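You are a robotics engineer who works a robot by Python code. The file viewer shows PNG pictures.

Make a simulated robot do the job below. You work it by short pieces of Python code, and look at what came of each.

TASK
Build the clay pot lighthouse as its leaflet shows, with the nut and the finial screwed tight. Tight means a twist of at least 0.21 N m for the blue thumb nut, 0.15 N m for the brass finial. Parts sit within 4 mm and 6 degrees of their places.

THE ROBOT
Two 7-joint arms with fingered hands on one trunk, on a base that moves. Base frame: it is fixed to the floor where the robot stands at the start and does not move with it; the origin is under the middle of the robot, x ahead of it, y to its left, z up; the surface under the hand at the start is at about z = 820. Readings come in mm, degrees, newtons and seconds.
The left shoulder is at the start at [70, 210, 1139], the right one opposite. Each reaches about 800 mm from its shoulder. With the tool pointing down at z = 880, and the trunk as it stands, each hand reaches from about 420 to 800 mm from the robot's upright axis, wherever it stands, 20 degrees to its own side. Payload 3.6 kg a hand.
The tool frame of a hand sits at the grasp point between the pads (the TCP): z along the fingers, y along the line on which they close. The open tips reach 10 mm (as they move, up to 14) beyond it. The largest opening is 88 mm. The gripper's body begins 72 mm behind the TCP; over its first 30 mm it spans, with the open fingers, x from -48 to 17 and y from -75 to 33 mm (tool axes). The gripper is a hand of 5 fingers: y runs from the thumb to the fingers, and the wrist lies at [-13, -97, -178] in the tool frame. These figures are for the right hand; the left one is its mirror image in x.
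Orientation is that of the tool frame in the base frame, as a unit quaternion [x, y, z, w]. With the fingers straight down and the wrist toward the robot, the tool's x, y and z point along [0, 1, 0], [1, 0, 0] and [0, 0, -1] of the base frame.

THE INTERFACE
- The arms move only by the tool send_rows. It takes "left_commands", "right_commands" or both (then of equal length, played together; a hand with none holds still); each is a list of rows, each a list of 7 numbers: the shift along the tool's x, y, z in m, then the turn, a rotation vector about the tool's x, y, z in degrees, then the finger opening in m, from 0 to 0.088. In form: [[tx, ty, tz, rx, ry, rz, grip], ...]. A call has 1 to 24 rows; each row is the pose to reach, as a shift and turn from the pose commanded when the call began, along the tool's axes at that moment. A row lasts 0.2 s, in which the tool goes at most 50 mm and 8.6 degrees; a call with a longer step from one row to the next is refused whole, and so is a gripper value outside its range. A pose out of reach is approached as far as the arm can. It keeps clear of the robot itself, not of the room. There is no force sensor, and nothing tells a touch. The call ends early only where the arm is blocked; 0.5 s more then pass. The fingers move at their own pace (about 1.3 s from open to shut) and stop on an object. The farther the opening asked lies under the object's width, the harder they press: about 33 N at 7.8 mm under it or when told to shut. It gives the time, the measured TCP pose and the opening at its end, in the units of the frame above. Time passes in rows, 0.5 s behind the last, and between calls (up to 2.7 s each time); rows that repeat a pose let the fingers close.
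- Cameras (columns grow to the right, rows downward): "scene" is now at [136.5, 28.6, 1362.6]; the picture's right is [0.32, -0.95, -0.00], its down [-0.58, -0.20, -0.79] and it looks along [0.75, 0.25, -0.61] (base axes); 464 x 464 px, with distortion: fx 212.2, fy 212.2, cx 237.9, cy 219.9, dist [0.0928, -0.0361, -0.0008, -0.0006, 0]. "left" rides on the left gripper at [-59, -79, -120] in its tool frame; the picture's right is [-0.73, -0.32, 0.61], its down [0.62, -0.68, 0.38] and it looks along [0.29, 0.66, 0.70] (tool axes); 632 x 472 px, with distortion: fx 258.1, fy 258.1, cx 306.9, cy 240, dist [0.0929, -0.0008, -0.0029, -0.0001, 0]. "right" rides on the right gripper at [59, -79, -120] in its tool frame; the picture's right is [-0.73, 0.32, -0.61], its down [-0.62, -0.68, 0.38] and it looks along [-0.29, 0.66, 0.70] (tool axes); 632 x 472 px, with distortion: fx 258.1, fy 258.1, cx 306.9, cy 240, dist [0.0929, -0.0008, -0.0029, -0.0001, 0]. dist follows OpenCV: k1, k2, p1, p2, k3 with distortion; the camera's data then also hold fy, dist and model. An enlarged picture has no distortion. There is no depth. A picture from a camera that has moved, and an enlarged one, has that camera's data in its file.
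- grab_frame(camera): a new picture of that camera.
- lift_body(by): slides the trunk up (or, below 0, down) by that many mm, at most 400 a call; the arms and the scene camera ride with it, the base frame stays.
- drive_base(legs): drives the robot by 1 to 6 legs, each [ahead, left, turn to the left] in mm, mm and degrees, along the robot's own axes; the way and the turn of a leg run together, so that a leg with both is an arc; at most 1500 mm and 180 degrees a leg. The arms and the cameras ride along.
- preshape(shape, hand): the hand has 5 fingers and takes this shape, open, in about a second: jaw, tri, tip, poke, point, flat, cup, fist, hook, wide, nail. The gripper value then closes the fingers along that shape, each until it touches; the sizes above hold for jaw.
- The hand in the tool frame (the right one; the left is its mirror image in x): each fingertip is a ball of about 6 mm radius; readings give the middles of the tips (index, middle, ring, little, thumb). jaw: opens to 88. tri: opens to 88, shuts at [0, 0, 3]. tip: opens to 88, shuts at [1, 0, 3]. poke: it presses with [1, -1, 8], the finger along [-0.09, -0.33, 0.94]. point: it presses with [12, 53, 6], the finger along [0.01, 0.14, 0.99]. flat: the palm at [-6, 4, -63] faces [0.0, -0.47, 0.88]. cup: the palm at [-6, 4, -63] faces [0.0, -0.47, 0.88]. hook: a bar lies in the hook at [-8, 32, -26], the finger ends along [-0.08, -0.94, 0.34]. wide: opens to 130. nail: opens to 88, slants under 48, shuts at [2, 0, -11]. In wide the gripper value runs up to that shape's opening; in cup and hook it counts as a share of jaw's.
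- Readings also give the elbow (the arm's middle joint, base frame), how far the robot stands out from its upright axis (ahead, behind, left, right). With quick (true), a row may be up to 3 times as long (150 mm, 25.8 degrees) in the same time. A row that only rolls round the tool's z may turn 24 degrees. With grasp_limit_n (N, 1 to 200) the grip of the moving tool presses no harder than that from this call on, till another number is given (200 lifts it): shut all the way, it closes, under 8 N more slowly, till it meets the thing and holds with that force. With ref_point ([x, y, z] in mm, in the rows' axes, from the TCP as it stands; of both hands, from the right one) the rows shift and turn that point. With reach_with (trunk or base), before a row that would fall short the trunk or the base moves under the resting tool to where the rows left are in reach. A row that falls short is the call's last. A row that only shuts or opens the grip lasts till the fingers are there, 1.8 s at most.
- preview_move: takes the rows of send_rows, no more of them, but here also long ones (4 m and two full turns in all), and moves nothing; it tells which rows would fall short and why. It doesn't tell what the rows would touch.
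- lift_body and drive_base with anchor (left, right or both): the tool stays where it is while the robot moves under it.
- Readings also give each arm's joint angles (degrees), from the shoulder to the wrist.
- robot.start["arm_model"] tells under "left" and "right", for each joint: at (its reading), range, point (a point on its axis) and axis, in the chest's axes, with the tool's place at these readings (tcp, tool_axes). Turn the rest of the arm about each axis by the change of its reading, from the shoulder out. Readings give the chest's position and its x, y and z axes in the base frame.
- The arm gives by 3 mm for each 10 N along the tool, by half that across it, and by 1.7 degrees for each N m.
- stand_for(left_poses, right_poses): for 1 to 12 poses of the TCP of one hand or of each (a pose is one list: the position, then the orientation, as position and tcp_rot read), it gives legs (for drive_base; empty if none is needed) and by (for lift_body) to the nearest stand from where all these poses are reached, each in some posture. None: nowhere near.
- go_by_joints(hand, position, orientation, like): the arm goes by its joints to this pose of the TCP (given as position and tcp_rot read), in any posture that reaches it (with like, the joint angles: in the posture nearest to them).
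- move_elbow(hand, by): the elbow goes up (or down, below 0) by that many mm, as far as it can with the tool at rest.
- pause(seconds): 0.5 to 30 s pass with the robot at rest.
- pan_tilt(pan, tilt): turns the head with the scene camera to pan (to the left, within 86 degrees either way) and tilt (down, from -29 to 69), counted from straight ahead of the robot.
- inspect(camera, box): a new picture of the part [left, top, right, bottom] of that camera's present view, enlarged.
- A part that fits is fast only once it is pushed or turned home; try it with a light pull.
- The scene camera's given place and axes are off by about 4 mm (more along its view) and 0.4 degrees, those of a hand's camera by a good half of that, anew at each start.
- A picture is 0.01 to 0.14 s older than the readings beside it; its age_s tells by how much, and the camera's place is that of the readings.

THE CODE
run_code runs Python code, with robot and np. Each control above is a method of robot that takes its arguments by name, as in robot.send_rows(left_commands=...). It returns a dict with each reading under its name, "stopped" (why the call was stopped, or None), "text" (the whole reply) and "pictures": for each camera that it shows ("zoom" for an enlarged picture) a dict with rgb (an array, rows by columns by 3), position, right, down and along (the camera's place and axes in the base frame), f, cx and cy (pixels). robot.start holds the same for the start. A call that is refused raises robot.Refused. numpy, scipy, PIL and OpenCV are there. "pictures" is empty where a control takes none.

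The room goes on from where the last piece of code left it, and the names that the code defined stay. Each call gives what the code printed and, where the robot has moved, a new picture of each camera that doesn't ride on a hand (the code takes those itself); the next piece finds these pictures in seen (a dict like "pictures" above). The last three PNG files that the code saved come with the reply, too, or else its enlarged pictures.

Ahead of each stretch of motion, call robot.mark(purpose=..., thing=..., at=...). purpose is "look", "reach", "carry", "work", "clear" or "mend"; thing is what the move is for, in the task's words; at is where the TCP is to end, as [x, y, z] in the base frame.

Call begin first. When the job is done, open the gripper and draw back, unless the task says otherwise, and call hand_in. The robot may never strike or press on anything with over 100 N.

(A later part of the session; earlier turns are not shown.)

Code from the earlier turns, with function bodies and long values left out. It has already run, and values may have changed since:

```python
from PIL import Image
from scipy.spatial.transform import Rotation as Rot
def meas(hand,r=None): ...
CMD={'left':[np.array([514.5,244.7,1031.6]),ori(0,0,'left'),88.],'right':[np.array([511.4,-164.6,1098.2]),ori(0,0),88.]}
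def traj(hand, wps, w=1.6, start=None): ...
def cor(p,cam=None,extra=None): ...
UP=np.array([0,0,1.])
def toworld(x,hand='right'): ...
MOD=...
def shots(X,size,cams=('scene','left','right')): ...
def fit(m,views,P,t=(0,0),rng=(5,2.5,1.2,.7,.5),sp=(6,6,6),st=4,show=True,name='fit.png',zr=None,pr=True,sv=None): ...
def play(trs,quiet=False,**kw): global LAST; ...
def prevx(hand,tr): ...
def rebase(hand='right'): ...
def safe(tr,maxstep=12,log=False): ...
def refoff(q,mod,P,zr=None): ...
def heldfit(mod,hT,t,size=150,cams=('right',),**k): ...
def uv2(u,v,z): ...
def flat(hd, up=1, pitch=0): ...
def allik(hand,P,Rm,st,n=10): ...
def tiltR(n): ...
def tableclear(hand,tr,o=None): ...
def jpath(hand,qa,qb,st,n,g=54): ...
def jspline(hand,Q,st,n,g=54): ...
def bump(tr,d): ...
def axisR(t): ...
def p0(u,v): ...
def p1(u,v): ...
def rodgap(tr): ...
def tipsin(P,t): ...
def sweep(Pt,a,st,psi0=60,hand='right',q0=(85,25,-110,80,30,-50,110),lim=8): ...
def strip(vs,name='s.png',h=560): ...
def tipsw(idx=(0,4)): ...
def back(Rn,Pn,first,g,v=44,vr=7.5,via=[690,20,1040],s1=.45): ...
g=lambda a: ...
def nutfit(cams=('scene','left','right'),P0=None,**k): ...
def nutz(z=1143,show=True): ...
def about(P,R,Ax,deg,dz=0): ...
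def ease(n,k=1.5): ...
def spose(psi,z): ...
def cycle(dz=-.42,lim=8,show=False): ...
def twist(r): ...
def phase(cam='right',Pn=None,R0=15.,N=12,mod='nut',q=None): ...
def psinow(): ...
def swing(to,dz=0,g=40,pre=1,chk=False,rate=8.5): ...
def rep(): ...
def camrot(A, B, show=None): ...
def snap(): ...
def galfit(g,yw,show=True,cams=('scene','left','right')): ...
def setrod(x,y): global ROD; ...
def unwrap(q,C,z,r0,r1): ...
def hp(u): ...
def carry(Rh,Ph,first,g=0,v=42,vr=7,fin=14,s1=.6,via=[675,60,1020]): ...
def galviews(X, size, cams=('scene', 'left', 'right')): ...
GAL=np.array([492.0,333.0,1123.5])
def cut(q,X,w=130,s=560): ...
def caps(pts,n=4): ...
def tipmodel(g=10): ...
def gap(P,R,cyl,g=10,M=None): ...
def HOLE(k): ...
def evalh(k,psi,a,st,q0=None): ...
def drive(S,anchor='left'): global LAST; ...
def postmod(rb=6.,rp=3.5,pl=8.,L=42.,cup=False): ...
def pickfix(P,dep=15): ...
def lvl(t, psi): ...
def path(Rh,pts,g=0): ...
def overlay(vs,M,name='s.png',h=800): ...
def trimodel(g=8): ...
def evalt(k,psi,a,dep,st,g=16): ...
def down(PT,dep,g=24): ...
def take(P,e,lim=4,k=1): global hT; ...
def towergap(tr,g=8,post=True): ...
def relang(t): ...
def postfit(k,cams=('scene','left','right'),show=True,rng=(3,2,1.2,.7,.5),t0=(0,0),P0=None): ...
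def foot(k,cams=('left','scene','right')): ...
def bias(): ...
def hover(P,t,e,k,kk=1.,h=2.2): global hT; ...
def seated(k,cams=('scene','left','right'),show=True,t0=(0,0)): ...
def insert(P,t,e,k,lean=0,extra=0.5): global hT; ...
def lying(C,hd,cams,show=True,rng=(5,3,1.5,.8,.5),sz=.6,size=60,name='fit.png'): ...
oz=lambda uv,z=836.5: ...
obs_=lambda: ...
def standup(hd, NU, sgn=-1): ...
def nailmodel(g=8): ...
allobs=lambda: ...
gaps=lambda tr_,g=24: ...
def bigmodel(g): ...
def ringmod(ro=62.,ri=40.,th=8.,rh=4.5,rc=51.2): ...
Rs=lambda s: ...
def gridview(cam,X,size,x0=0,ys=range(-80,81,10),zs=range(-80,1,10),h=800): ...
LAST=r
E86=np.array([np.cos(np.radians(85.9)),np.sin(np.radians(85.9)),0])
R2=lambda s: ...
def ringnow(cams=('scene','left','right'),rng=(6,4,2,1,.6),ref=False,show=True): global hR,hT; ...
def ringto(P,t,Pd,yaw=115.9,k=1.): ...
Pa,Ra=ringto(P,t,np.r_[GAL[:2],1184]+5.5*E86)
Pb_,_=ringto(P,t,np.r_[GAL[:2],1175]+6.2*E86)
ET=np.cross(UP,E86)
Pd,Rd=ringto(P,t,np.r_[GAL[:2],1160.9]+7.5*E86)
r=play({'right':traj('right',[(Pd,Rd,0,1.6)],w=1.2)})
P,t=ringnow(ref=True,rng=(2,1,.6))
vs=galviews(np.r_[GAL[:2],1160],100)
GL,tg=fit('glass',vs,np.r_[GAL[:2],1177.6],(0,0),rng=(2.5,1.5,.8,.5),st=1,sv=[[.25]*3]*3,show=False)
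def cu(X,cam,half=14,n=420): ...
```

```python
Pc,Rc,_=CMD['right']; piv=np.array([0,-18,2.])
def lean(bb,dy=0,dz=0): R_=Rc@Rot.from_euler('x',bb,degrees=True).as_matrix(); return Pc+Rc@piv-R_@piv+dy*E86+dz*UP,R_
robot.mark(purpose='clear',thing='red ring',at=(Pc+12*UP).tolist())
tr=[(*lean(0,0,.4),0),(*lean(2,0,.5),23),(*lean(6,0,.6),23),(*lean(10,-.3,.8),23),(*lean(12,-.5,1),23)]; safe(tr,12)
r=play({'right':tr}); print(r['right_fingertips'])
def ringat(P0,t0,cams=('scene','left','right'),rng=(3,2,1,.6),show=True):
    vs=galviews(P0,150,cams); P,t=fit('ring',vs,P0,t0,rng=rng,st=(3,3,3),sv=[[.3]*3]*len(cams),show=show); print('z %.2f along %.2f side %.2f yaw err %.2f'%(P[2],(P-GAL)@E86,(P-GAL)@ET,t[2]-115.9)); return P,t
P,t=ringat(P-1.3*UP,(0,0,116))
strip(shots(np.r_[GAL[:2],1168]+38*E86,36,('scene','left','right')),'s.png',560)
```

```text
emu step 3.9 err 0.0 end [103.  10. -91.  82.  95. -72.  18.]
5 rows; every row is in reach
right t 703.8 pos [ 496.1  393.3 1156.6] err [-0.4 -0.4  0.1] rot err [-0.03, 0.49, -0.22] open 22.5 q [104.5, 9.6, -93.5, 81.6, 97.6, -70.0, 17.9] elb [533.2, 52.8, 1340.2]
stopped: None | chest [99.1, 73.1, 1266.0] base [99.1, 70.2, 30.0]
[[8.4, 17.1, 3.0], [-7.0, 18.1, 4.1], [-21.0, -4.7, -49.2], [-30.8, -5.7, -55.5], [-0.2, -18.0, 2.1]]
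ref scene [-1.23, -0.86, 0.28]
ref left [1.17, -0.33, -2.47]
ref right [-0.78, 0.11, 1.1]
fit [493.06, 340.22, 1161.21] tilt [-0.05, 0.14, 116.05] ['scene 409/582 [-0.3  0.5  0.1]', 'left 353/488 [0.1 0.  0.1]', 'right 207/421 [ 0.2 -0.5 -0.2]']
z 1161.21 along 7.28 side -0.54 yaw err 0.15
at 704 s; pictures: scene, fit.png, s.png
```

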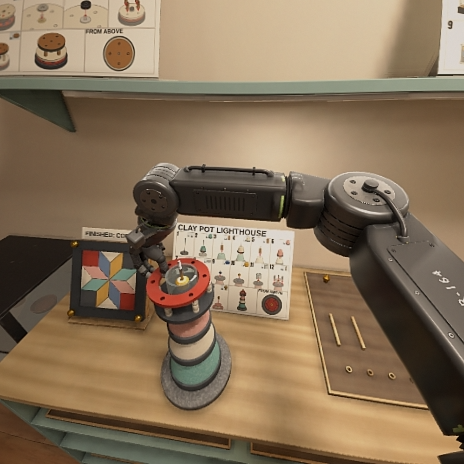

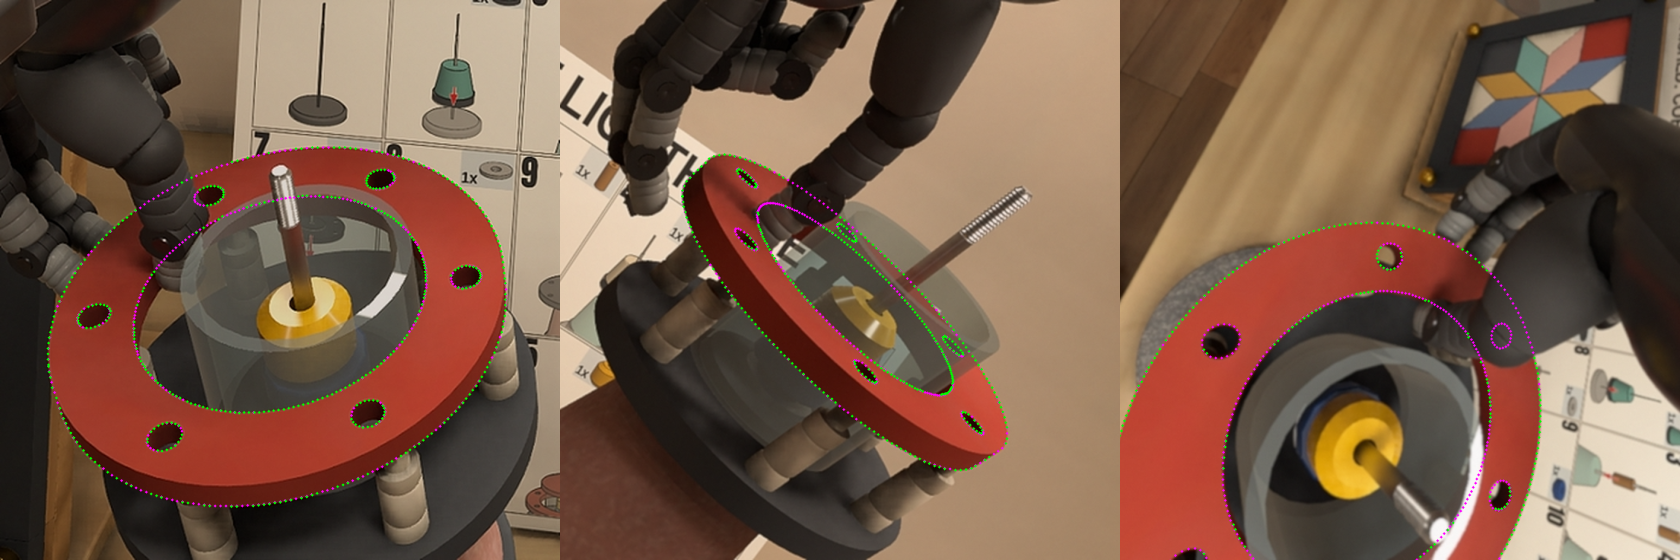

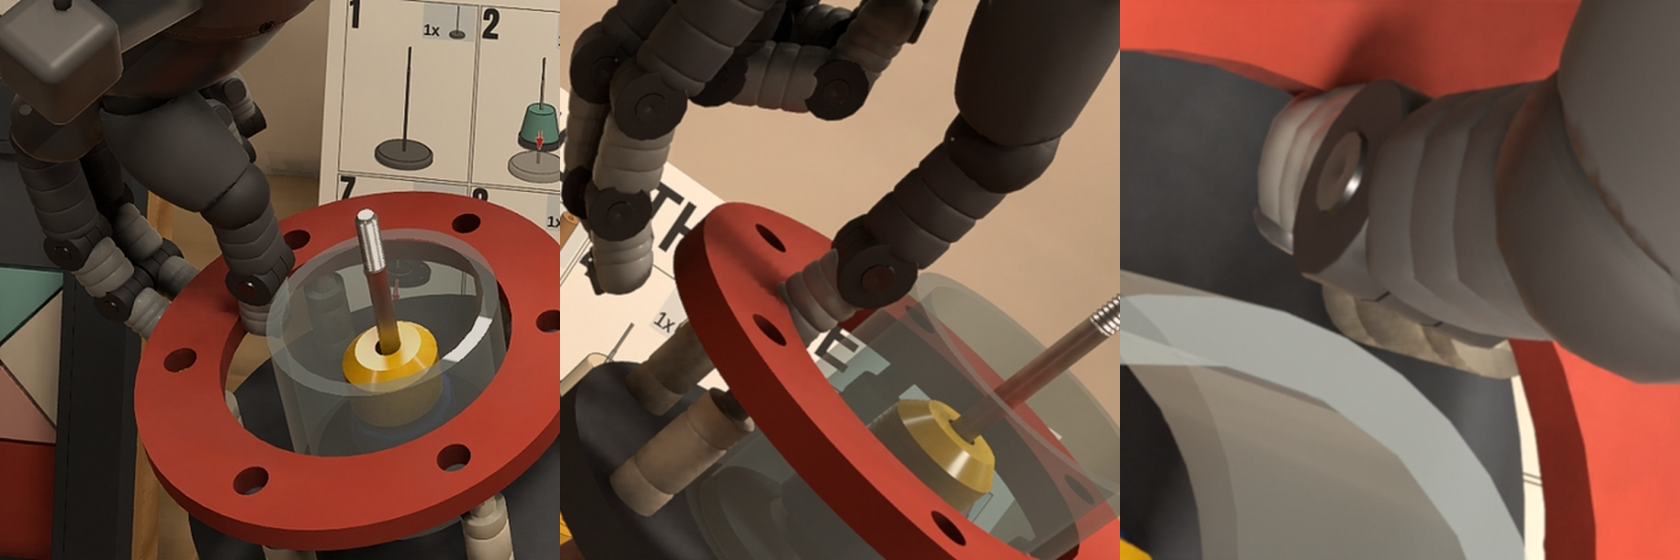

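```python
Pc,Rc,_=CMD['right']; th=toworld(LAST['right_fingertips'][4]); print('thumb',th,(th-GAL)@E86,(th-GAL)@ET)
ep=(P-GAL)*[1,1,0]; D0=np.linalg.norm(ep); ep/=D0; print(D0,np.degrees(np.arctan2(ep[1],ep[0])))
Rn=Rc@Rot.from_euler('x',-4,degrees=True).as_matrix(); tt=np.array(LAST['right_fingertips'][4]); off=Pc-meas('right')[0]
TH=np.r_[P[:2],1159.3]+(62+7.5+3.5)*ep; Pn=TH-Rn@tt+off
tr=traj('right',[(Pc+[0,0,6]-.8*E86,Rc,23,3.5),(Pc+[0,0,14]-.5*E86,Rc,23,6),(Pn+14*UP,Rn,23,14),(Pn,Rn,23,7)],w=1.1); safe(tr,12)
print([ (round(((a+b@tt)-GAL)@E86),round((a+b@tt)[2])) for a,b,_ in tr])
robot.mark(purpose='reach',thing='red ring',at=Pn.tolist())
r=play({'right':tr})
P,t=ringat(P,t)
strip(shots(np.r_[GAL[:2],1160]+70*ep,36,('scene','left','right')),'s.png',560)
```

```text
thumb [ 494.7  375.4 1159.3] 42.51142682407626 0.36811094119075793
7.297603920849434 81.65165236792039
emu step 3.0 err 0.0 end [103.   5. -93.  73.  97. -67.  15.]
9 rows; every row is in reach
[(43, 1161), (42, 1164), (42, 1169), (48, 1173), (61, 1173), (74, 1173), (80, 1169), (80, 1162), (80, 1159)]
right t 706.1 pos [ 505.   430.5 1156.9] err [-0.5 -0.3 -0.9] rot err [-0.11, 0.32, -0.3] open 22.4 q [104.8, 5.0, -95.5, 73.5, 98.8, -65.0, 14.3] elb [518.8, 72.7, 1342.3]
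stopped: None | chest [99.1, 73.2, 1266.1] base [99.1, 70.2, 30.0]
ref scene [-1.35, -0.67, 0.26]
ref left [0.96, -0.13, -2.48]
ref right [-2.12, 0.17, 0.62]
fit [493.63, 340.24, 1161.41] tilt [-0.07, 0.11, 116.02] ['scene 440/582 [-0.8  0.5 -0.1]', 'left 362/486 [-0.1 -0.2 -0.2]', 'right 62/229 [ 0.9 -0.3  0.3]']
z 1161.41 along 7.33 side -1.11 yaw err 0.12
at 706 s; pictures: scene, fit.png, s.png
```

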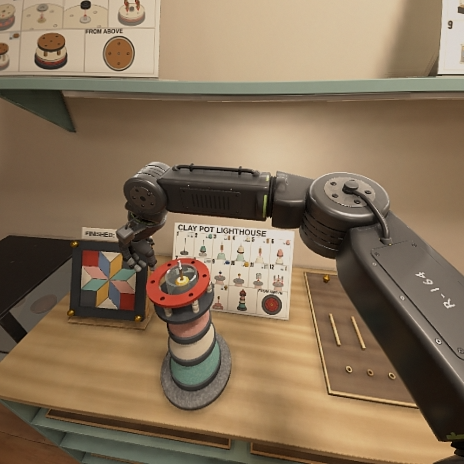

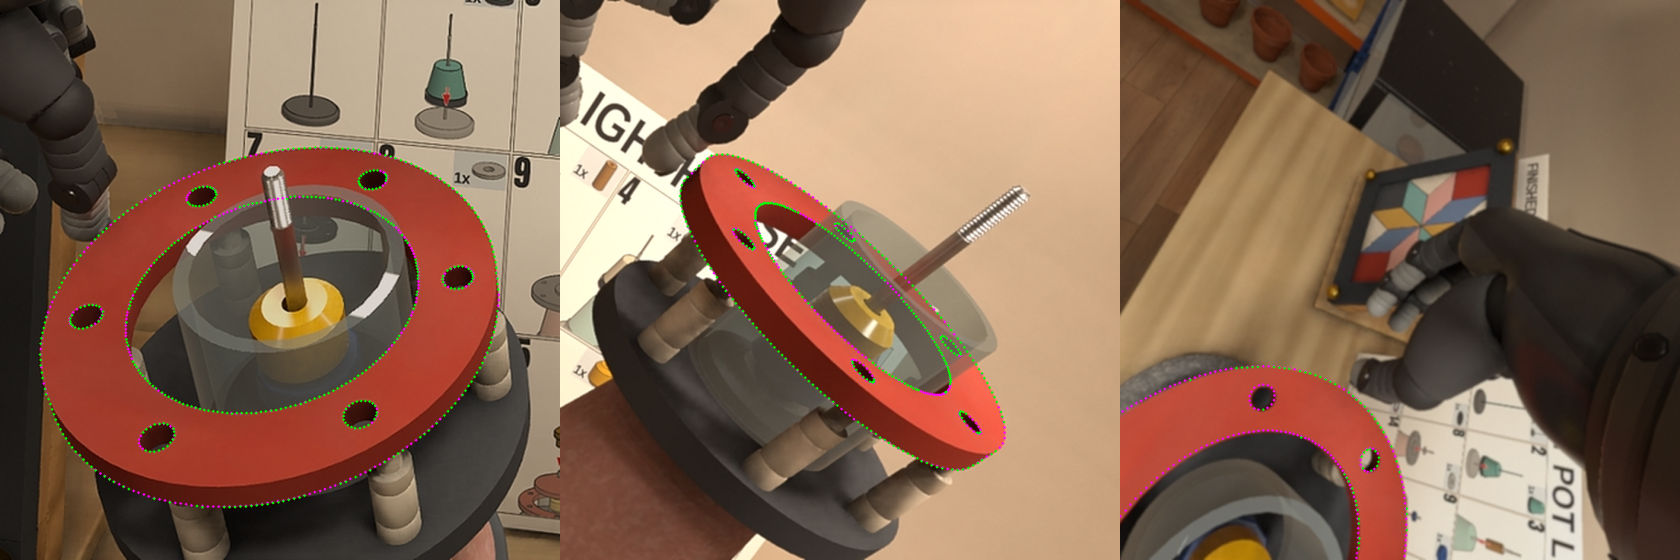

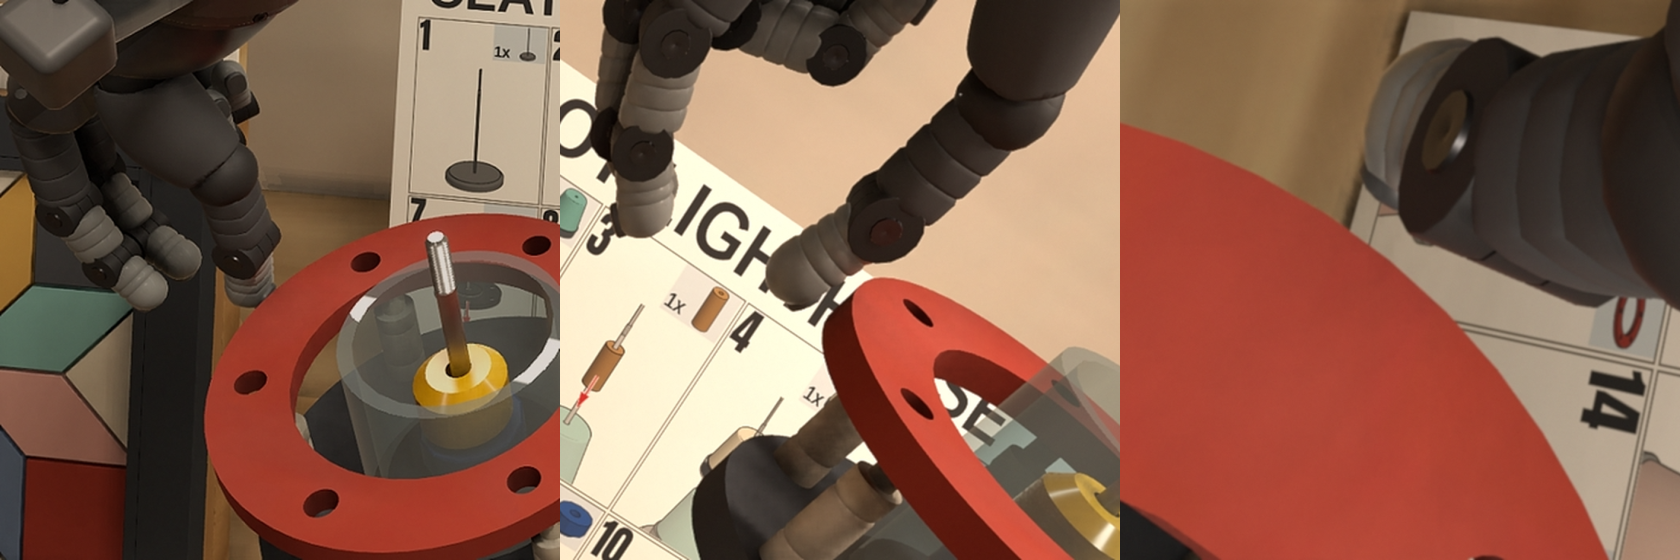

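```python
P,t=ringat(P,t,('scene','left'),show=False)
Pc,Rc,_=CMD['right']
robot.mark(purpose='work',thing='red ring',at=(Pc-10.5*ep).tolist())
r=play({'right':traj('right',[(Pc-6.5*ep,Rc,23,1.4)],w=1.1)})
P,t=ringat(P-3.5*ep,t,('scene','left'),rng=(4,2,1,.6))
```

```text
ref scene [-1.35, -0.68, 0.27]
ref left [0.97, -0.14, -2.49]
fit [492.69, 340.41, 1161.46] tilt [-0.05, 0.15, 116.05] ['scene 427/579 [-0.2  0.   0.1]', 'left 369/488 [ 0.2 -0.  -0.1]']
z 1161.46 along 7.44 side -0.16 yaw err 0.15
right t 707.5 pos [ 503.9  424.5 1157.2] err [-0.6  0.1 -0.6] rot err [-0.11, 0.32, -0.3] open 22.4 q [105.0, 6.2, -95.5, 75.4, 98.5, -65.0, 15.1] elb [525.0, 64.5, 1344.1]
stopped: None | chest [99.1, 73.2, 1266.1] base [99.1, 70.2, 30.0]
ref scene [-1.31, -0.68, 0.09]
ref left [1.19, -0.26, -2.59]
fit [492.29, 338.97, 1161.8] tilt [-0.03, 0.0, 115.4] ['scene 409/580 [-0.2 -0.   0. ]', 'left 343/485 [ 0.2  0.  -0. ]']
z 1161.80 along 5.98 side 0.13 yaw err -0.50
at 708 s; pictures: scene, fit.png
```

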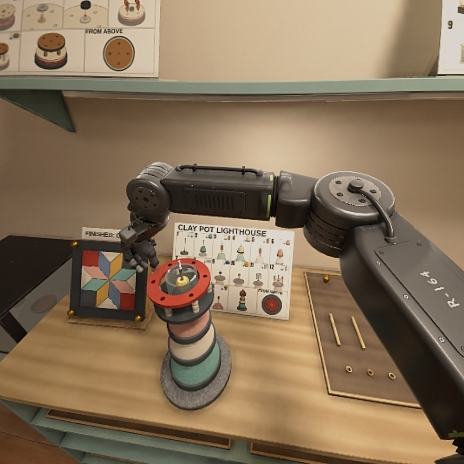

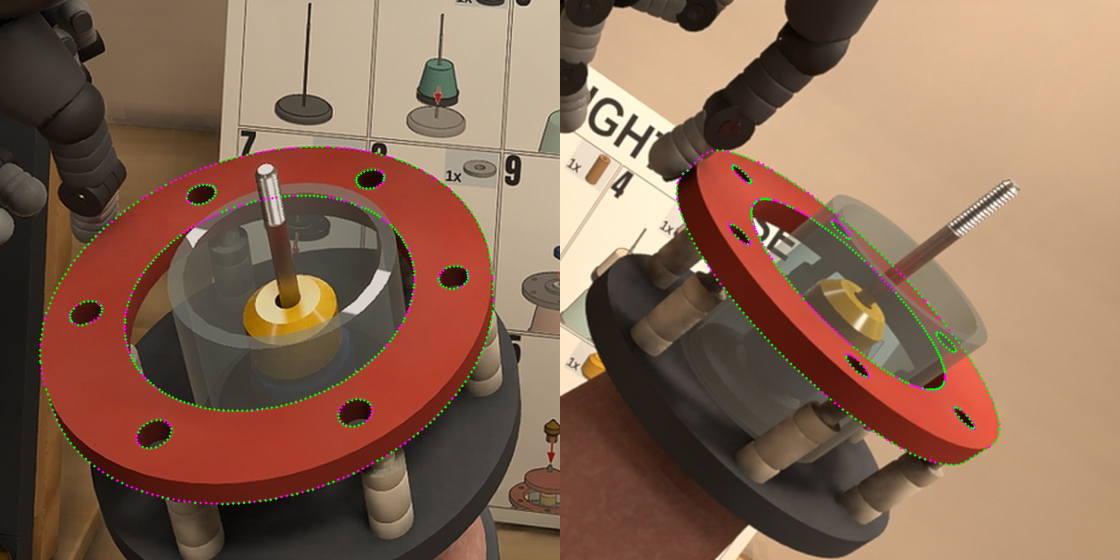

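```python
Pc,Rc,_=CMD['right']
r=play({'right':traj('right',[(Pc-6.0*ep,Rc,23,1.0)],w=1.1)})
vs=galviews(np.r_[GAL[:2],1157],150,('scene','left'))
for z0 in (1161.5,1153.6): P_,t_=fit('ring',vs,np.r_[GAL[:2],z0],(0,0,115.6),rng=(3,2,1,.6),st=(3,3,3),sv=[[.3]*3]*2,name='f%d.png'%z0); print((P_-GAL)@E86,(P_-GAL)@ET)
```

```text
right t 709.7 pos [ 503.4  418.9 1158.9] err [-0.2  0.4  1.1] rot err [-0.11, 0.32, -0.3] open 22.4 q [105.2, 7.4, -95.4, 77.4, 98.2, -64.9, 16.0] elb [526.3, 59.7, 1345.8]
stopped: None | chest [99.1, 73.2, 1266.1] base [99.1, 70.2, 30.0]
ref scene [-1.38, -0.61, 0.22]
ref left [1.02, -0.07, -2.58]
fit [491.37, 332.85, 1162.01] tilt [-2.38, -0.08, 113.09] ['scene 61/580 [-0. -0. -0.]', 'left 44/493 [0. 0. 0.]']
-0.1973201421909318 0.619216701066898
fit [492.77, 334.57, 1153.21] tilt [0.63, 1.21, 115.57] ['scene 60/578 [0.  0.  0.1]', 'left 54/486 [-0.   0.  -0.1]']
1.6207102062175809 -0.6584347318445587
at 710 s; pictures: scene, f1161.png, f1153.png
```

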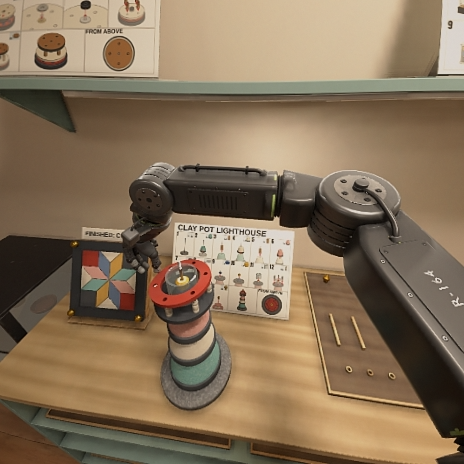

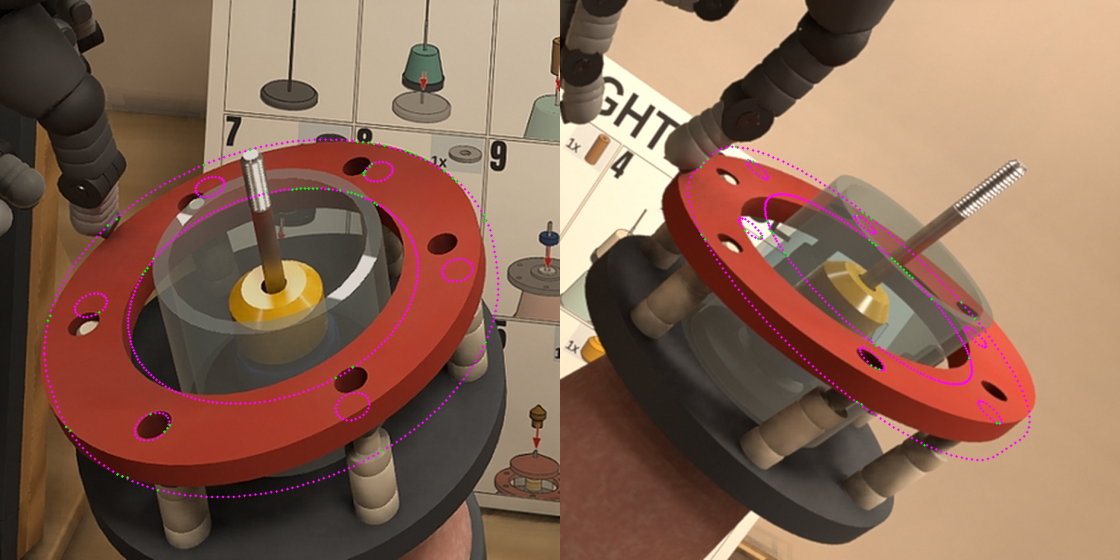

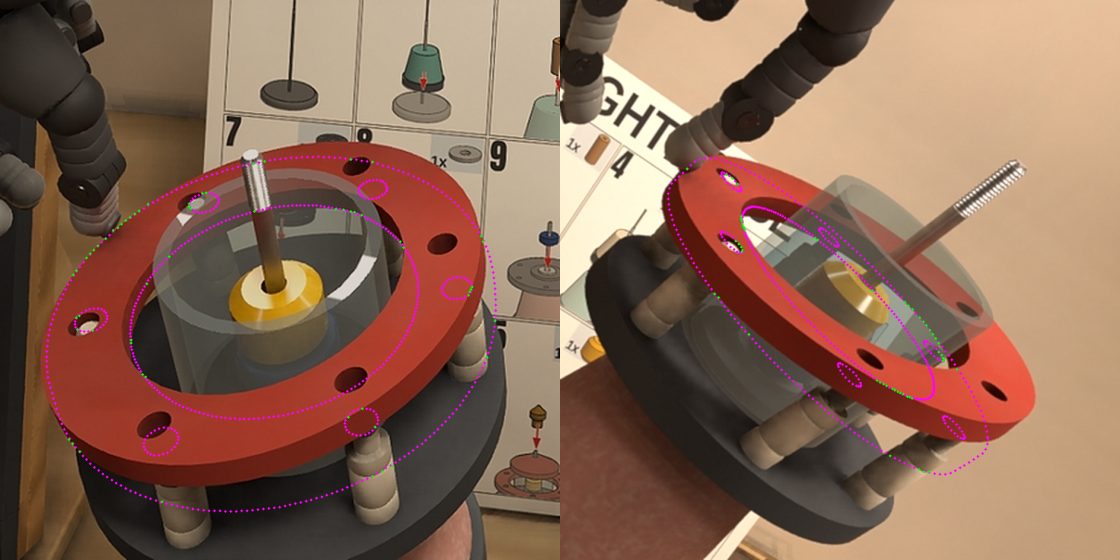

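```python
P,t=fit('ring',vs,np.r_[GAL[:2],1161.6]+2.5*E86,(-9.5,.7,115.6),rng=(4,3,2,1,.6),st=(3,3,3),sv=[[.3]*3]*2); print((P-GAL)@E86,(P-GAL)@ET)
Rr=axisR(t)
for k in range(6):
    hb=P+Rr@np.array([51.2*np.cos((k-1)*np.pi/3),51.2*np.sin((k-1)*np.pi/3),-8]); d=hb-HOLE(k); print(k,'hole bottom: along %.1f side %.1f z %.1f'%(d@E86,d@ET,hb[2]))
MOD['postlow']=dict(pieces=[[(6,-7.5),(6,-33.5)]],circ=[])
for k in (1,2,3,4):
    v2=galviews(HOLE(k)+14*UP,40,('scene','left')) if k in (2,3) else None
    if v2: Pq,tq=fit('postlow',v2,HOLE(k)+33.6*UP,(0,0),rng=(2,1,.6),st=3,sv=[[.2]*3]*2,name='p%d.png'%k,zr=(-34,-9)); print(k,'top off',(Pq-HOLE(k))@E86,(Pq-HOLE(k))@ET)
```

```text
fit [492.71, 337.03, 1160.78] tilt [-8.62, 0.51, 117.76] ['scene 409/572 [-0.1  0.2 -0. ]', 'left 339/497 [ 0.1 -0.2  0. ]']
4.07319596589182 -0.4225192078438889
0 hole bottom: along 3.2 side 1.0 z 1146.1
1 hole bottom: along 1.5 side 1.0 z 1146.3
2 hole bottom: along 1.2 side -0.5 z 1153.0
3 hole bottom: along 2.6 side -1.9 z 1159.6
4 hole bottom: along 4.2 side -1.9 z 1159.4
5 hole bottom: along 4.5 side -0.4 z 1152.7
ref scene [-1.38, -0.6, 0.21]
ref left [0.98, -0.03, -2.55]
fit [440.85, 334.78, 1153.42] tilt [2.52, -0.14] ['scene 26/34 [0.1 0.1 0.1]', 'left 54/63 [-0.1 -0.1 -0.1]']
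2 top off -1.8846714214005114 -0.052599132126607114
ref scene [-1.39, -0.61, 0.22]
ref left [1.01, -0.06, -2.57]
fit [463.08, 291.18, 1153.21] tilt [-0.2, -0.29] ['scene 28/34 [0.1 0.1 0.1]', 'left 48/59 [-0.1 -0.1 -0.1]']
3 top off 0.5604850320294051 0.2529189656943689
at 710 s; pictures: fit.png, p2.png, p3.png
```

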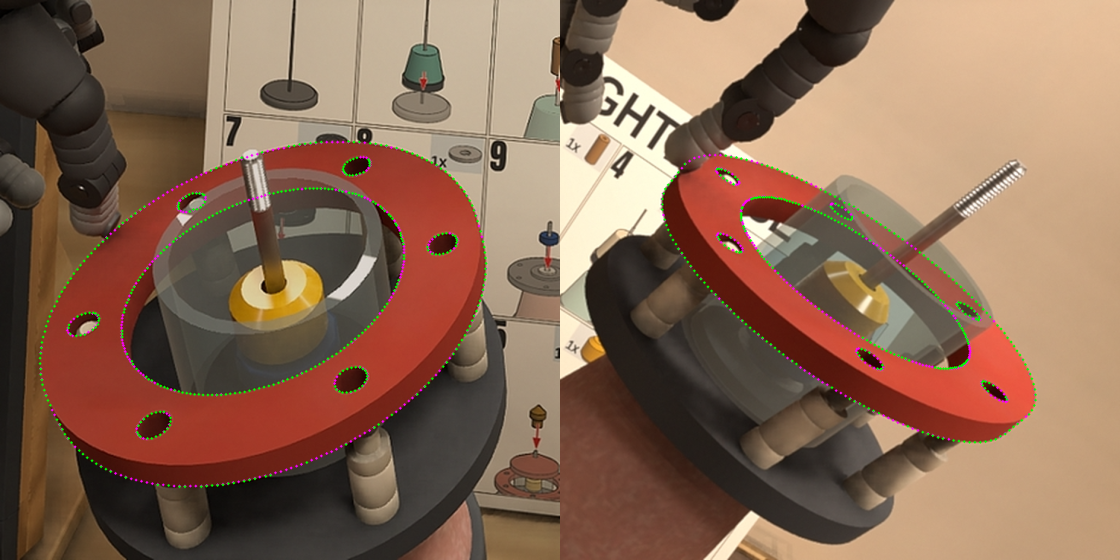

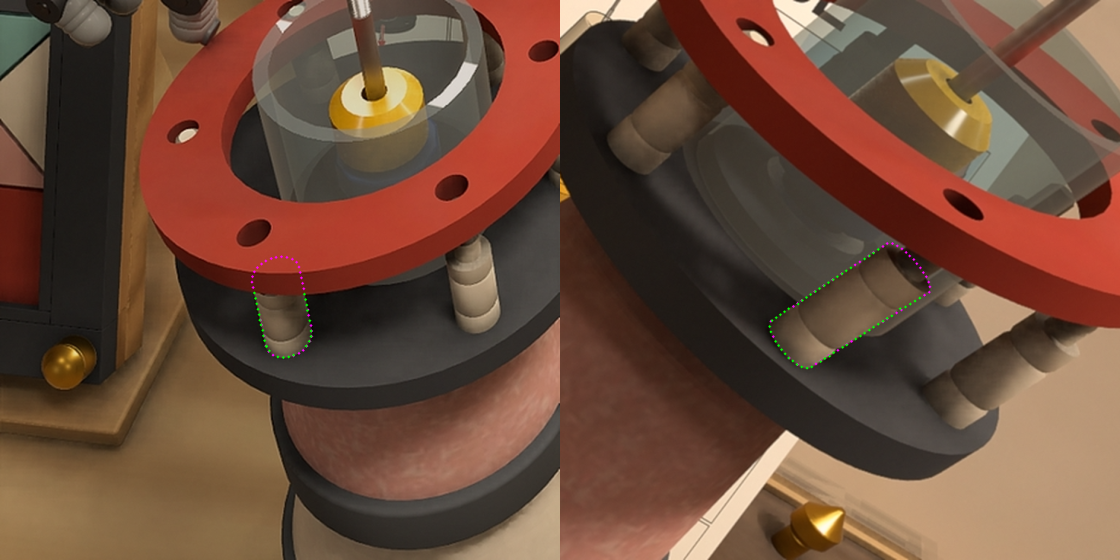

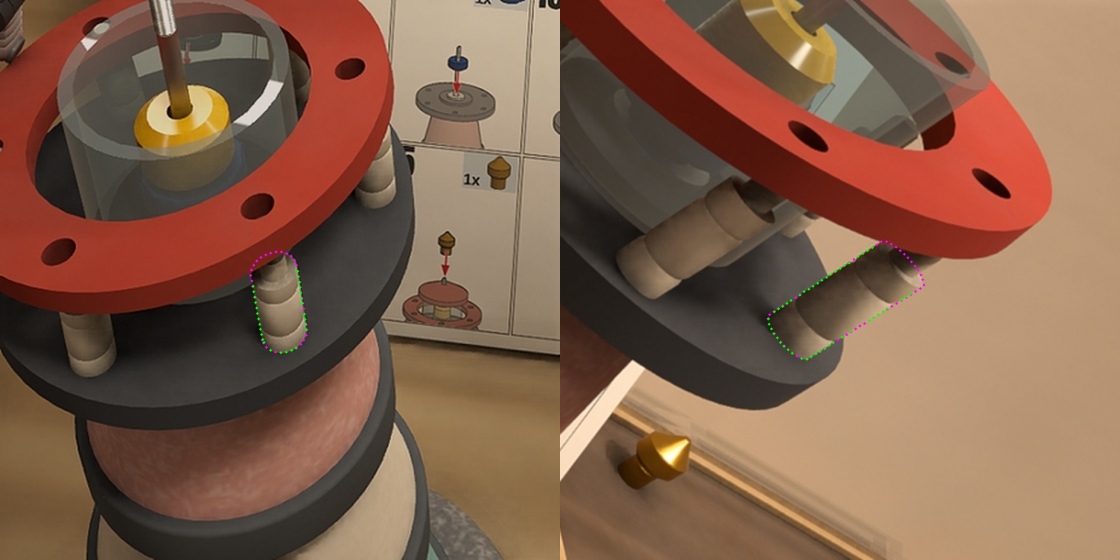

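```python
Pc,Rc,_=CMD['right']
ep2=np.array([np.cos(np.radians(78)),np.sin(np.radians(78)),0]); shift=(ep2-ep)*70
Pa=Pc+5.5*ep+shift*.5; Pb_=Pc+5.5*ep+shift-9.5*UP
tr=traj('right',[(Pa,Rc,23,4),(Pb_,Rc,23,5),(Pb_-2*E86,Rc,23,2),(Pb_-5.5*E86,Rc,23,1)],w=1.1); print(len(tr))
r=play({'right':tr})
def ringany(Pp,tp):
    vs=galviews(np.r_[GAL[:2],1157],150,('scene','left')); import io,contextlib,re
    res=[]
    for P0,t0 in [(Pp-2.5*E86,tp),(np.r_[GAL[:2],1153.6],(0,0,116)),(np.r_[GAL[:2],1157.2],(-4.5,0,116))]:
        f=io.StringIO()
        with contextlib.redirect_stdout(f): P_,t_=fit('ring',vs,P0,t0,rng=(5,3,2,1,.6),st=(4,4,3),sv=[[.3]*3]*2,show=False)
        res.append((sum(map(int,re.findall(r' (\d+)/',f.getvalue()))),P_,t_))
    _,P_,t_=max(res,key=lambda x:x[0]); P_,t_=fit('ring',vs,P_,t_,rng=(2,1,.6),st=(4,4,3),sv=[[.3]*3]*2)
    print('centre along %.2f side %.2f z %.2f'%((P_-GAL)@E86,(P_-GAL)@ET,P_[2]))
    for k in range(6):
        hb=P_+axisR(t_)@np.array([51.2*np.cos((k-1)*np.pi/3),51.2*np.sin((k-1)*np.pi/3),-8]); d=hb-HOLE(k); print(k,'hole bottom: along %.1f side %.1f z %.1f'%(d@E86,d@ET,hb[2]))
    return P_,t_
P,t=ringany(P,t)
```

```text
10
right t 711.8 pos [ 507.7  418.4 1148.5] err [-0.7  0.8  0.2] rot err [-0.11, 0.32, -0.3] open 22.4 q [104.5, 7.7, -96.8, 77.4, 98.0, -63.4, 15.5] elb [531.6, 64.8, 1343.2]
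stopped: None | chest [99.8, 72.7, 1267.3] base [99.1, 70.2, 30.0]
ref scene [-1.11, -0.41, -0.12]
ref left [1.14, -0.21, -2.56]
fit [492.1, 333.59, 1161.26] tilt [-8.41, 0.39, 117.11] ['scene 426/576 [-0.2 -0.1  0.1]', 'left 336/497 [ 0.2  0.1 -0.1]']
centre along 0.60 side -0.06 z 1161.26
0 hole bottom: along -0.5 side 0.8 z 1146.9
1 hole bottom: along -1.6 side 0.8 z 1146.8
2 hole bottom: along -1.7 side -0.1 z 1153.3
3 hole bottom: along -0.6 side -1.0 z 1159.8
4 hole bottom: along 0.5 side -1.0 z 1159.9
5 hole bottom: along 0.5 side -0.1 z 1153.4
at 712 s; pictures: scene, fit.png
```

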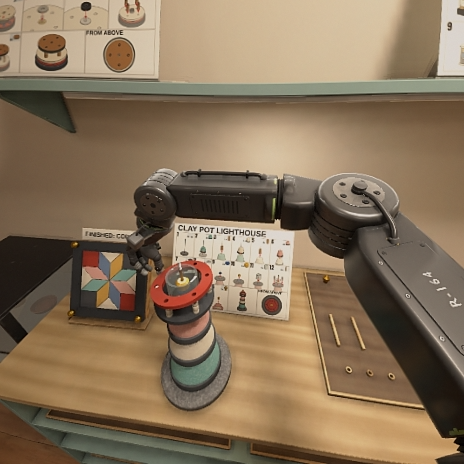

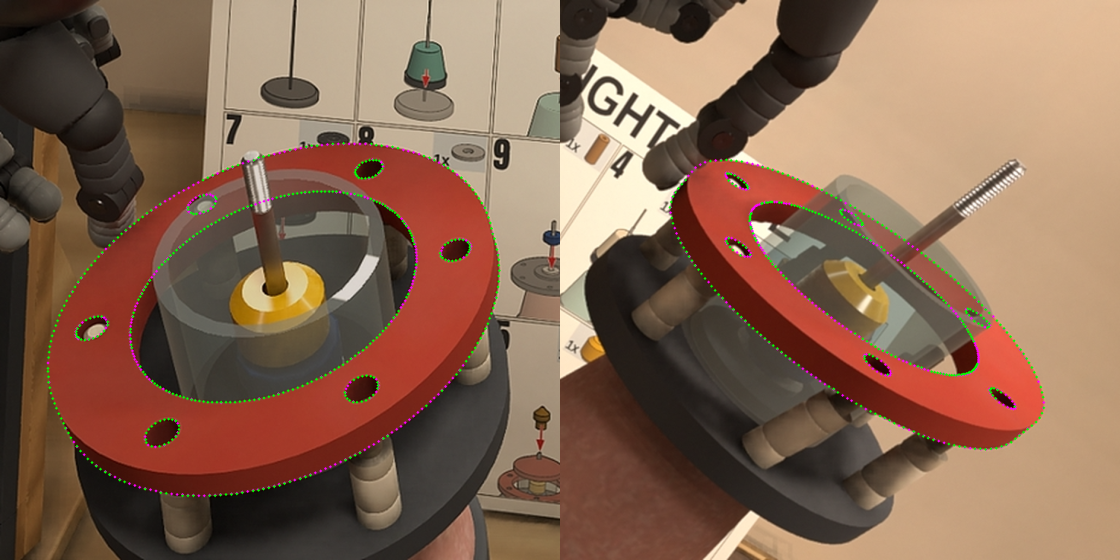

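```python
for k in (2,1):
    v2=galviews(HOLE(k)+14*UP,40,('scene','left')); Pq,tq=fit('postlow',v2 if k==2 else v2[1:],HOLE(k)+33.6*UP-2*E86,(3,0),rng=(3,2,1,.6),st=3,sp=(3,3,.5),sv=[[.2]*3]*(2 if k==2 else 1),name='p%d.png'%k,zr=(-34,-9),show=k==2); print(k,'top off',(Pq-HOLE(k))@E86,(Pq-HOLE(k))@ET)
Image.fromarray(np.vstack([np.hstack([cu(HOLE(k)+20*UP,'left',22) for k in (0,1,2,5)]),np.hstack([cu(HOLE(k)+28*UP,'scene',18) for k in (1,2,5)]+[cu(HOLE(5)+28*UP,'right',22)])])).save('o.png')
```

```text
ref scene [-1.1, -0.4, -0.14]
ref left [1.1, -0.18, -2.55]
fit [440.52, 332.13, 1153.43] tilt [6.86, -0.93] ['scene 26/34 [0. 0. 0.]', 'left 47/63 [-0. -0.  0.]']
2 top off -4.553416975873785 0.08952397166488661
ref scene [-1.11, -0.4, -0.14]
ref left [1.14, -0.21, -2.58]
fit [469.17, 377.5, 1153.04] tilt [2.08, 0.16] ['left 47/59 [-0.  0. -0.]']
1 top off -1.5900211371183972 0.34950734585744503
at 712 s; pictures: p2.png, o.png
```

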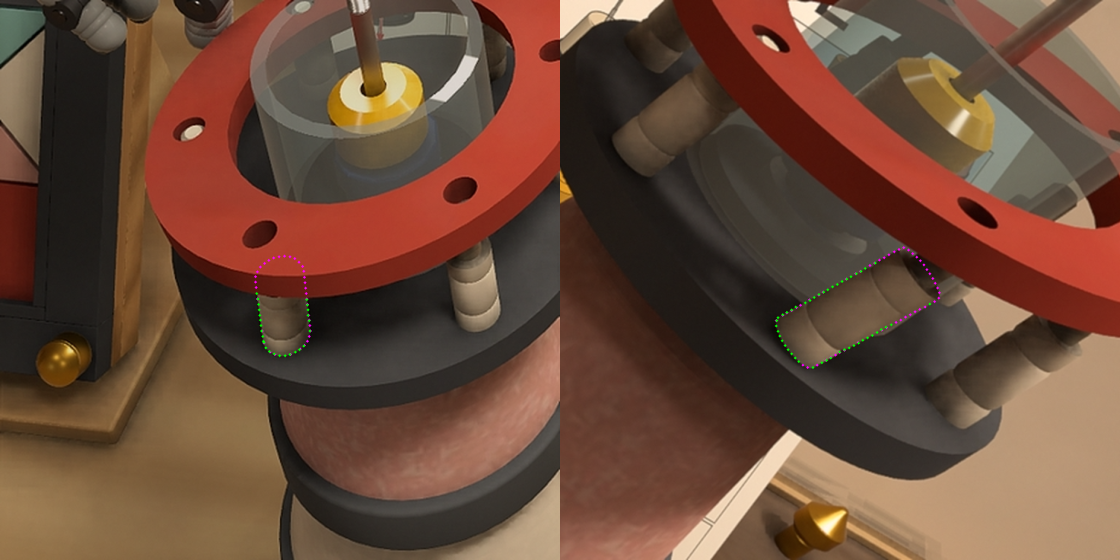

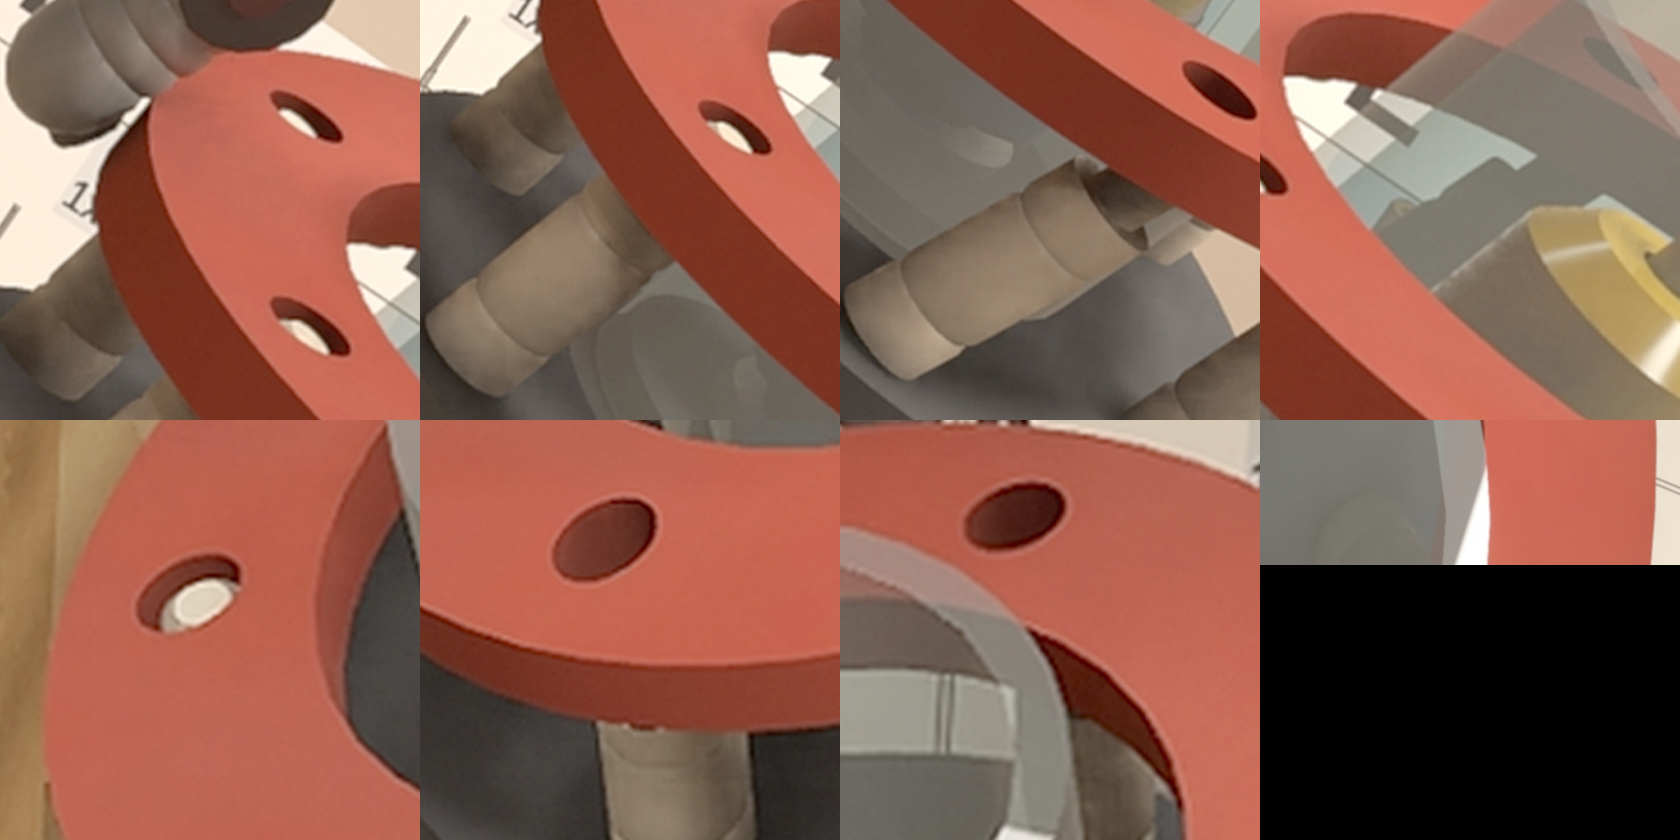

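```python
Pc,Rc,_=CMD['right']; th=toworld(tt); print('thumb now',(th-GAL)@E86,(th-GAL)@ET,th[2], 'cmd-based',((Pc+Rc@tt)-GAL)@E86,((Pc+Rc@tt)-GAL)@ET,(Pc+Rc@tt)[2])
robot.mark(purpose='mend',thing='red ring',at=(Pc+10*UP-9*E86).tolist())
th0=Pc+Rc@tt
def thumbto(al,sd,z): return Pc+(np.r_[GAL[:2],0]+al*E86+sd*ET+z*UP-th0)
al0=(th0-GAL)@E86; print(al0)
```

```text
thumb now 68.23705941712876 -9.377480181834999 1149.9164138400204 cmd-based 67.52600876142719 -10.257111644307706 1149.6875511030466
67.52600876142719
at 712 s; pictures: none, as the robot has not moved
```

```python
tr=traj('right',[(thumbto(69.5,-9.5,1152),Rc,23,3),(thumbto(68,-6,1163),Rc,23,6),(thumbto(59.6,-.7,1162.5),Rc,23,6),(thumbto(59.8,-.7,1158.6),Rc,23,1.6)],w=1.1); print(len(tr))
r=play({'right':tr})
def sidepost(t0=(3,0)):
    v2=galviews(HOLE(2)+14*UP,40,('scene','left')); Pq,tq=fit('postlow',v2,HOLE(2)+33.6*UP-t0[0]*.6*E86,t0,rng=(3,2,1,.6),st=4,sp=(3,3,.5),sv=[[.2]*3]*2,show=False,zr=(-34,-9)); print('post 2 top off',(Pq-HOLE(2))@E86,(Pq-HOLE(2))@ET)
P,t=ringany(P+2.5*E86,t); sidepost()
Image.fromarray(np.hstack([cu(HOLE(k)+20*UP,'left',22) for k in (2,5)]+[cu(toworld(tt)-6*UP,c_,20) for c_ in ('left','scene')])).save('o.png')
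```

```text
9
right t 714.0 pos [ 496.8  409.7 1159.4] err [-1.6 -0.9  2.2] rot err [-0.11, 0.32, -0.3] open 23.2 q [105.7, 8.8, -95.9, 80.6, 97.9, -64.4, 17.8] elb [529.9, 55.4, 1346.8]
stopped: None | chest [99.3, 72.4, 1267.4] base [99.1, 70.2, 30.0]
ref scene [-0.95, -0.28, -0.24]
ref left [1.22, -0.0, -2.69]
fit [492.27, 337.24, 1160.89] tilt [-8.82, 0.59, 117.66] ['scene 414/575 [-0.2 -0.1  0.1]', 'left 313/497 [ 0.2  0.1 -0.1]']
centre along 4.25 side 0.03 z 1160.89
0 hole bottom: along 3.3 side 1.4 z 1146.1
1 hole bottom: along 1.7 side 1.4 z 1146.3
2 hole bottom: along 1.5 side 0.0 z 1153.2
3 hole bottom: along 2.8 side -1.3 z 1159.9
4 hole bottom: along 4.3 side -1.3 z 1159.7
5 hole bottom: along 4.6 side 0.0 z 1152.8
ref scene [-0.95, -0.29, -0.23]
ref left [1.25, -0.03, -2.71]
fit [440.98, 336.08, 1153.1] tilt [-0.03, -0.03] ['scene 27/36 [0. 0. 0.]', 'left 55/62 [-0. -0. -0.]']
post 2 top off -0.5726693856367845 -0.08539186632398484
at 714 s; pictures: scene, fit.png, o.png
```

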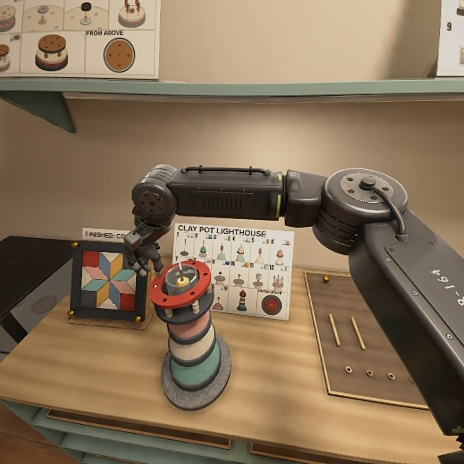

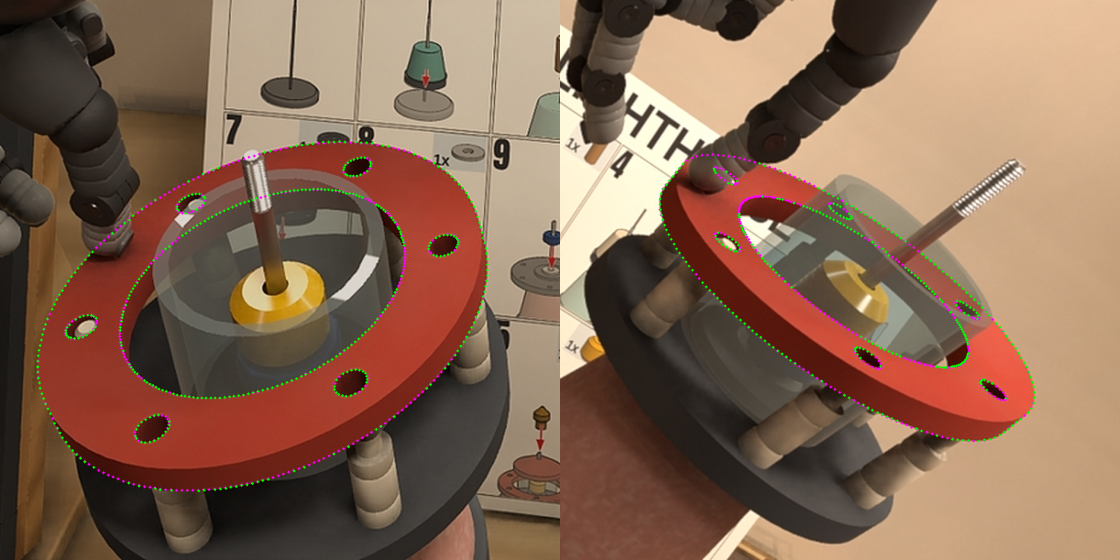

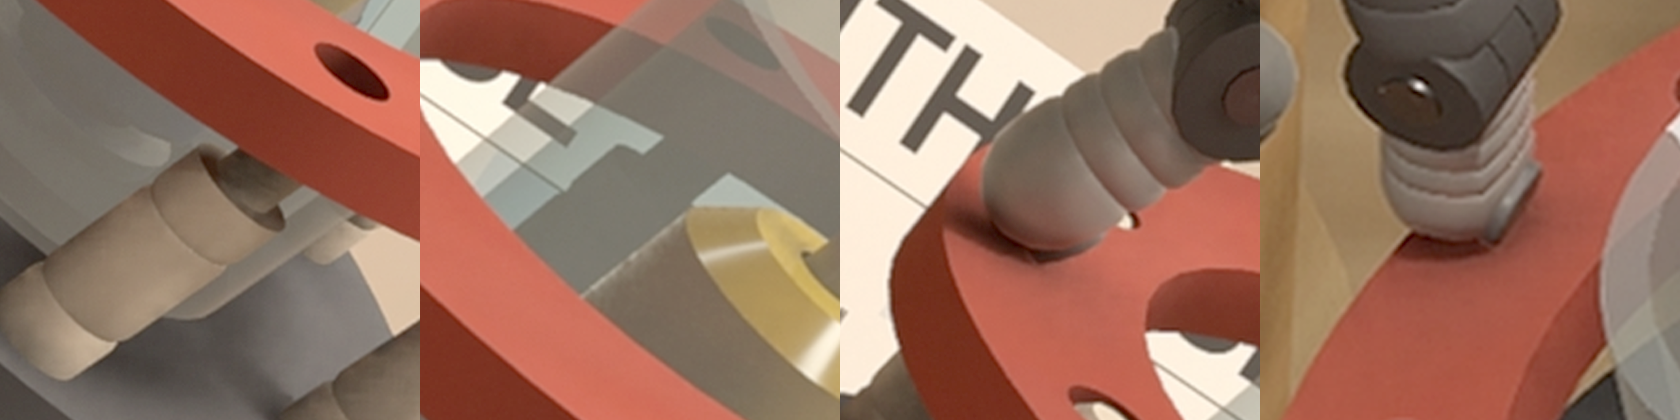

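```python
P1=CMD['right'][0]
r=play({'right':traj('right',[(P1+3.5*E86-.6*UP,Rc,23,3),(P1+3.5*E86-3.0*UP,Rc,23,1)],w=1.1)})
P,t=ringany(P+2.5*E86,t)
Image.fromarray(np.hstack([cu(HOLE(k)+20*UP,'left',22) for k in (1,2)]+[cu(toworld(tt)-6*UP,c_,20) for c_ in ('left','scene')])).save('o.png')
```

```text
right t 715.3 pos [ 497.5  413.6 1156.9] err [-1.1 -0.5  2.7] rot err [-0.33, 0.36, -0.07] open 22.3 q [105.4, 8.0, -95.8, 79.4, 98.0, -64.6, 17.3] elb [528.8, 61.1, 1348.6]
stopped: None | chest [99.1, 73.8, 1268.9] base [99.2, 70.2, 30.0]
ref scene [-1.12, -0.48, -0.05]
ref left [-0.04, 0.2, -1.33]
fit [492.37, 338.7, 1160.85] tilt [-7.53, -0.37, 119.16] ['scene 71/576 [-0.  -0.  -0.1]', 'left 54/501 [0.  0.  0.1]']
centre along 5.71 side 0.04 z 1160.85
0 hole bottom: along 5.7 side 2.4 z 1147.3
1 hole bottom: along 2.7 side 2.3 z 1146.9
2 hole bottom: along 1.7 side -0.2 z 1152.5
3 hole bottom: along 3.6 side -2.6 z 1158.5
4 hole bottom: along 6.6 side -2.5 z 1158.9
5 hole bottom: along 7.6 side -0.0 z 1153.4
at 715 s; pictures: scene, fit.png, o.png
```

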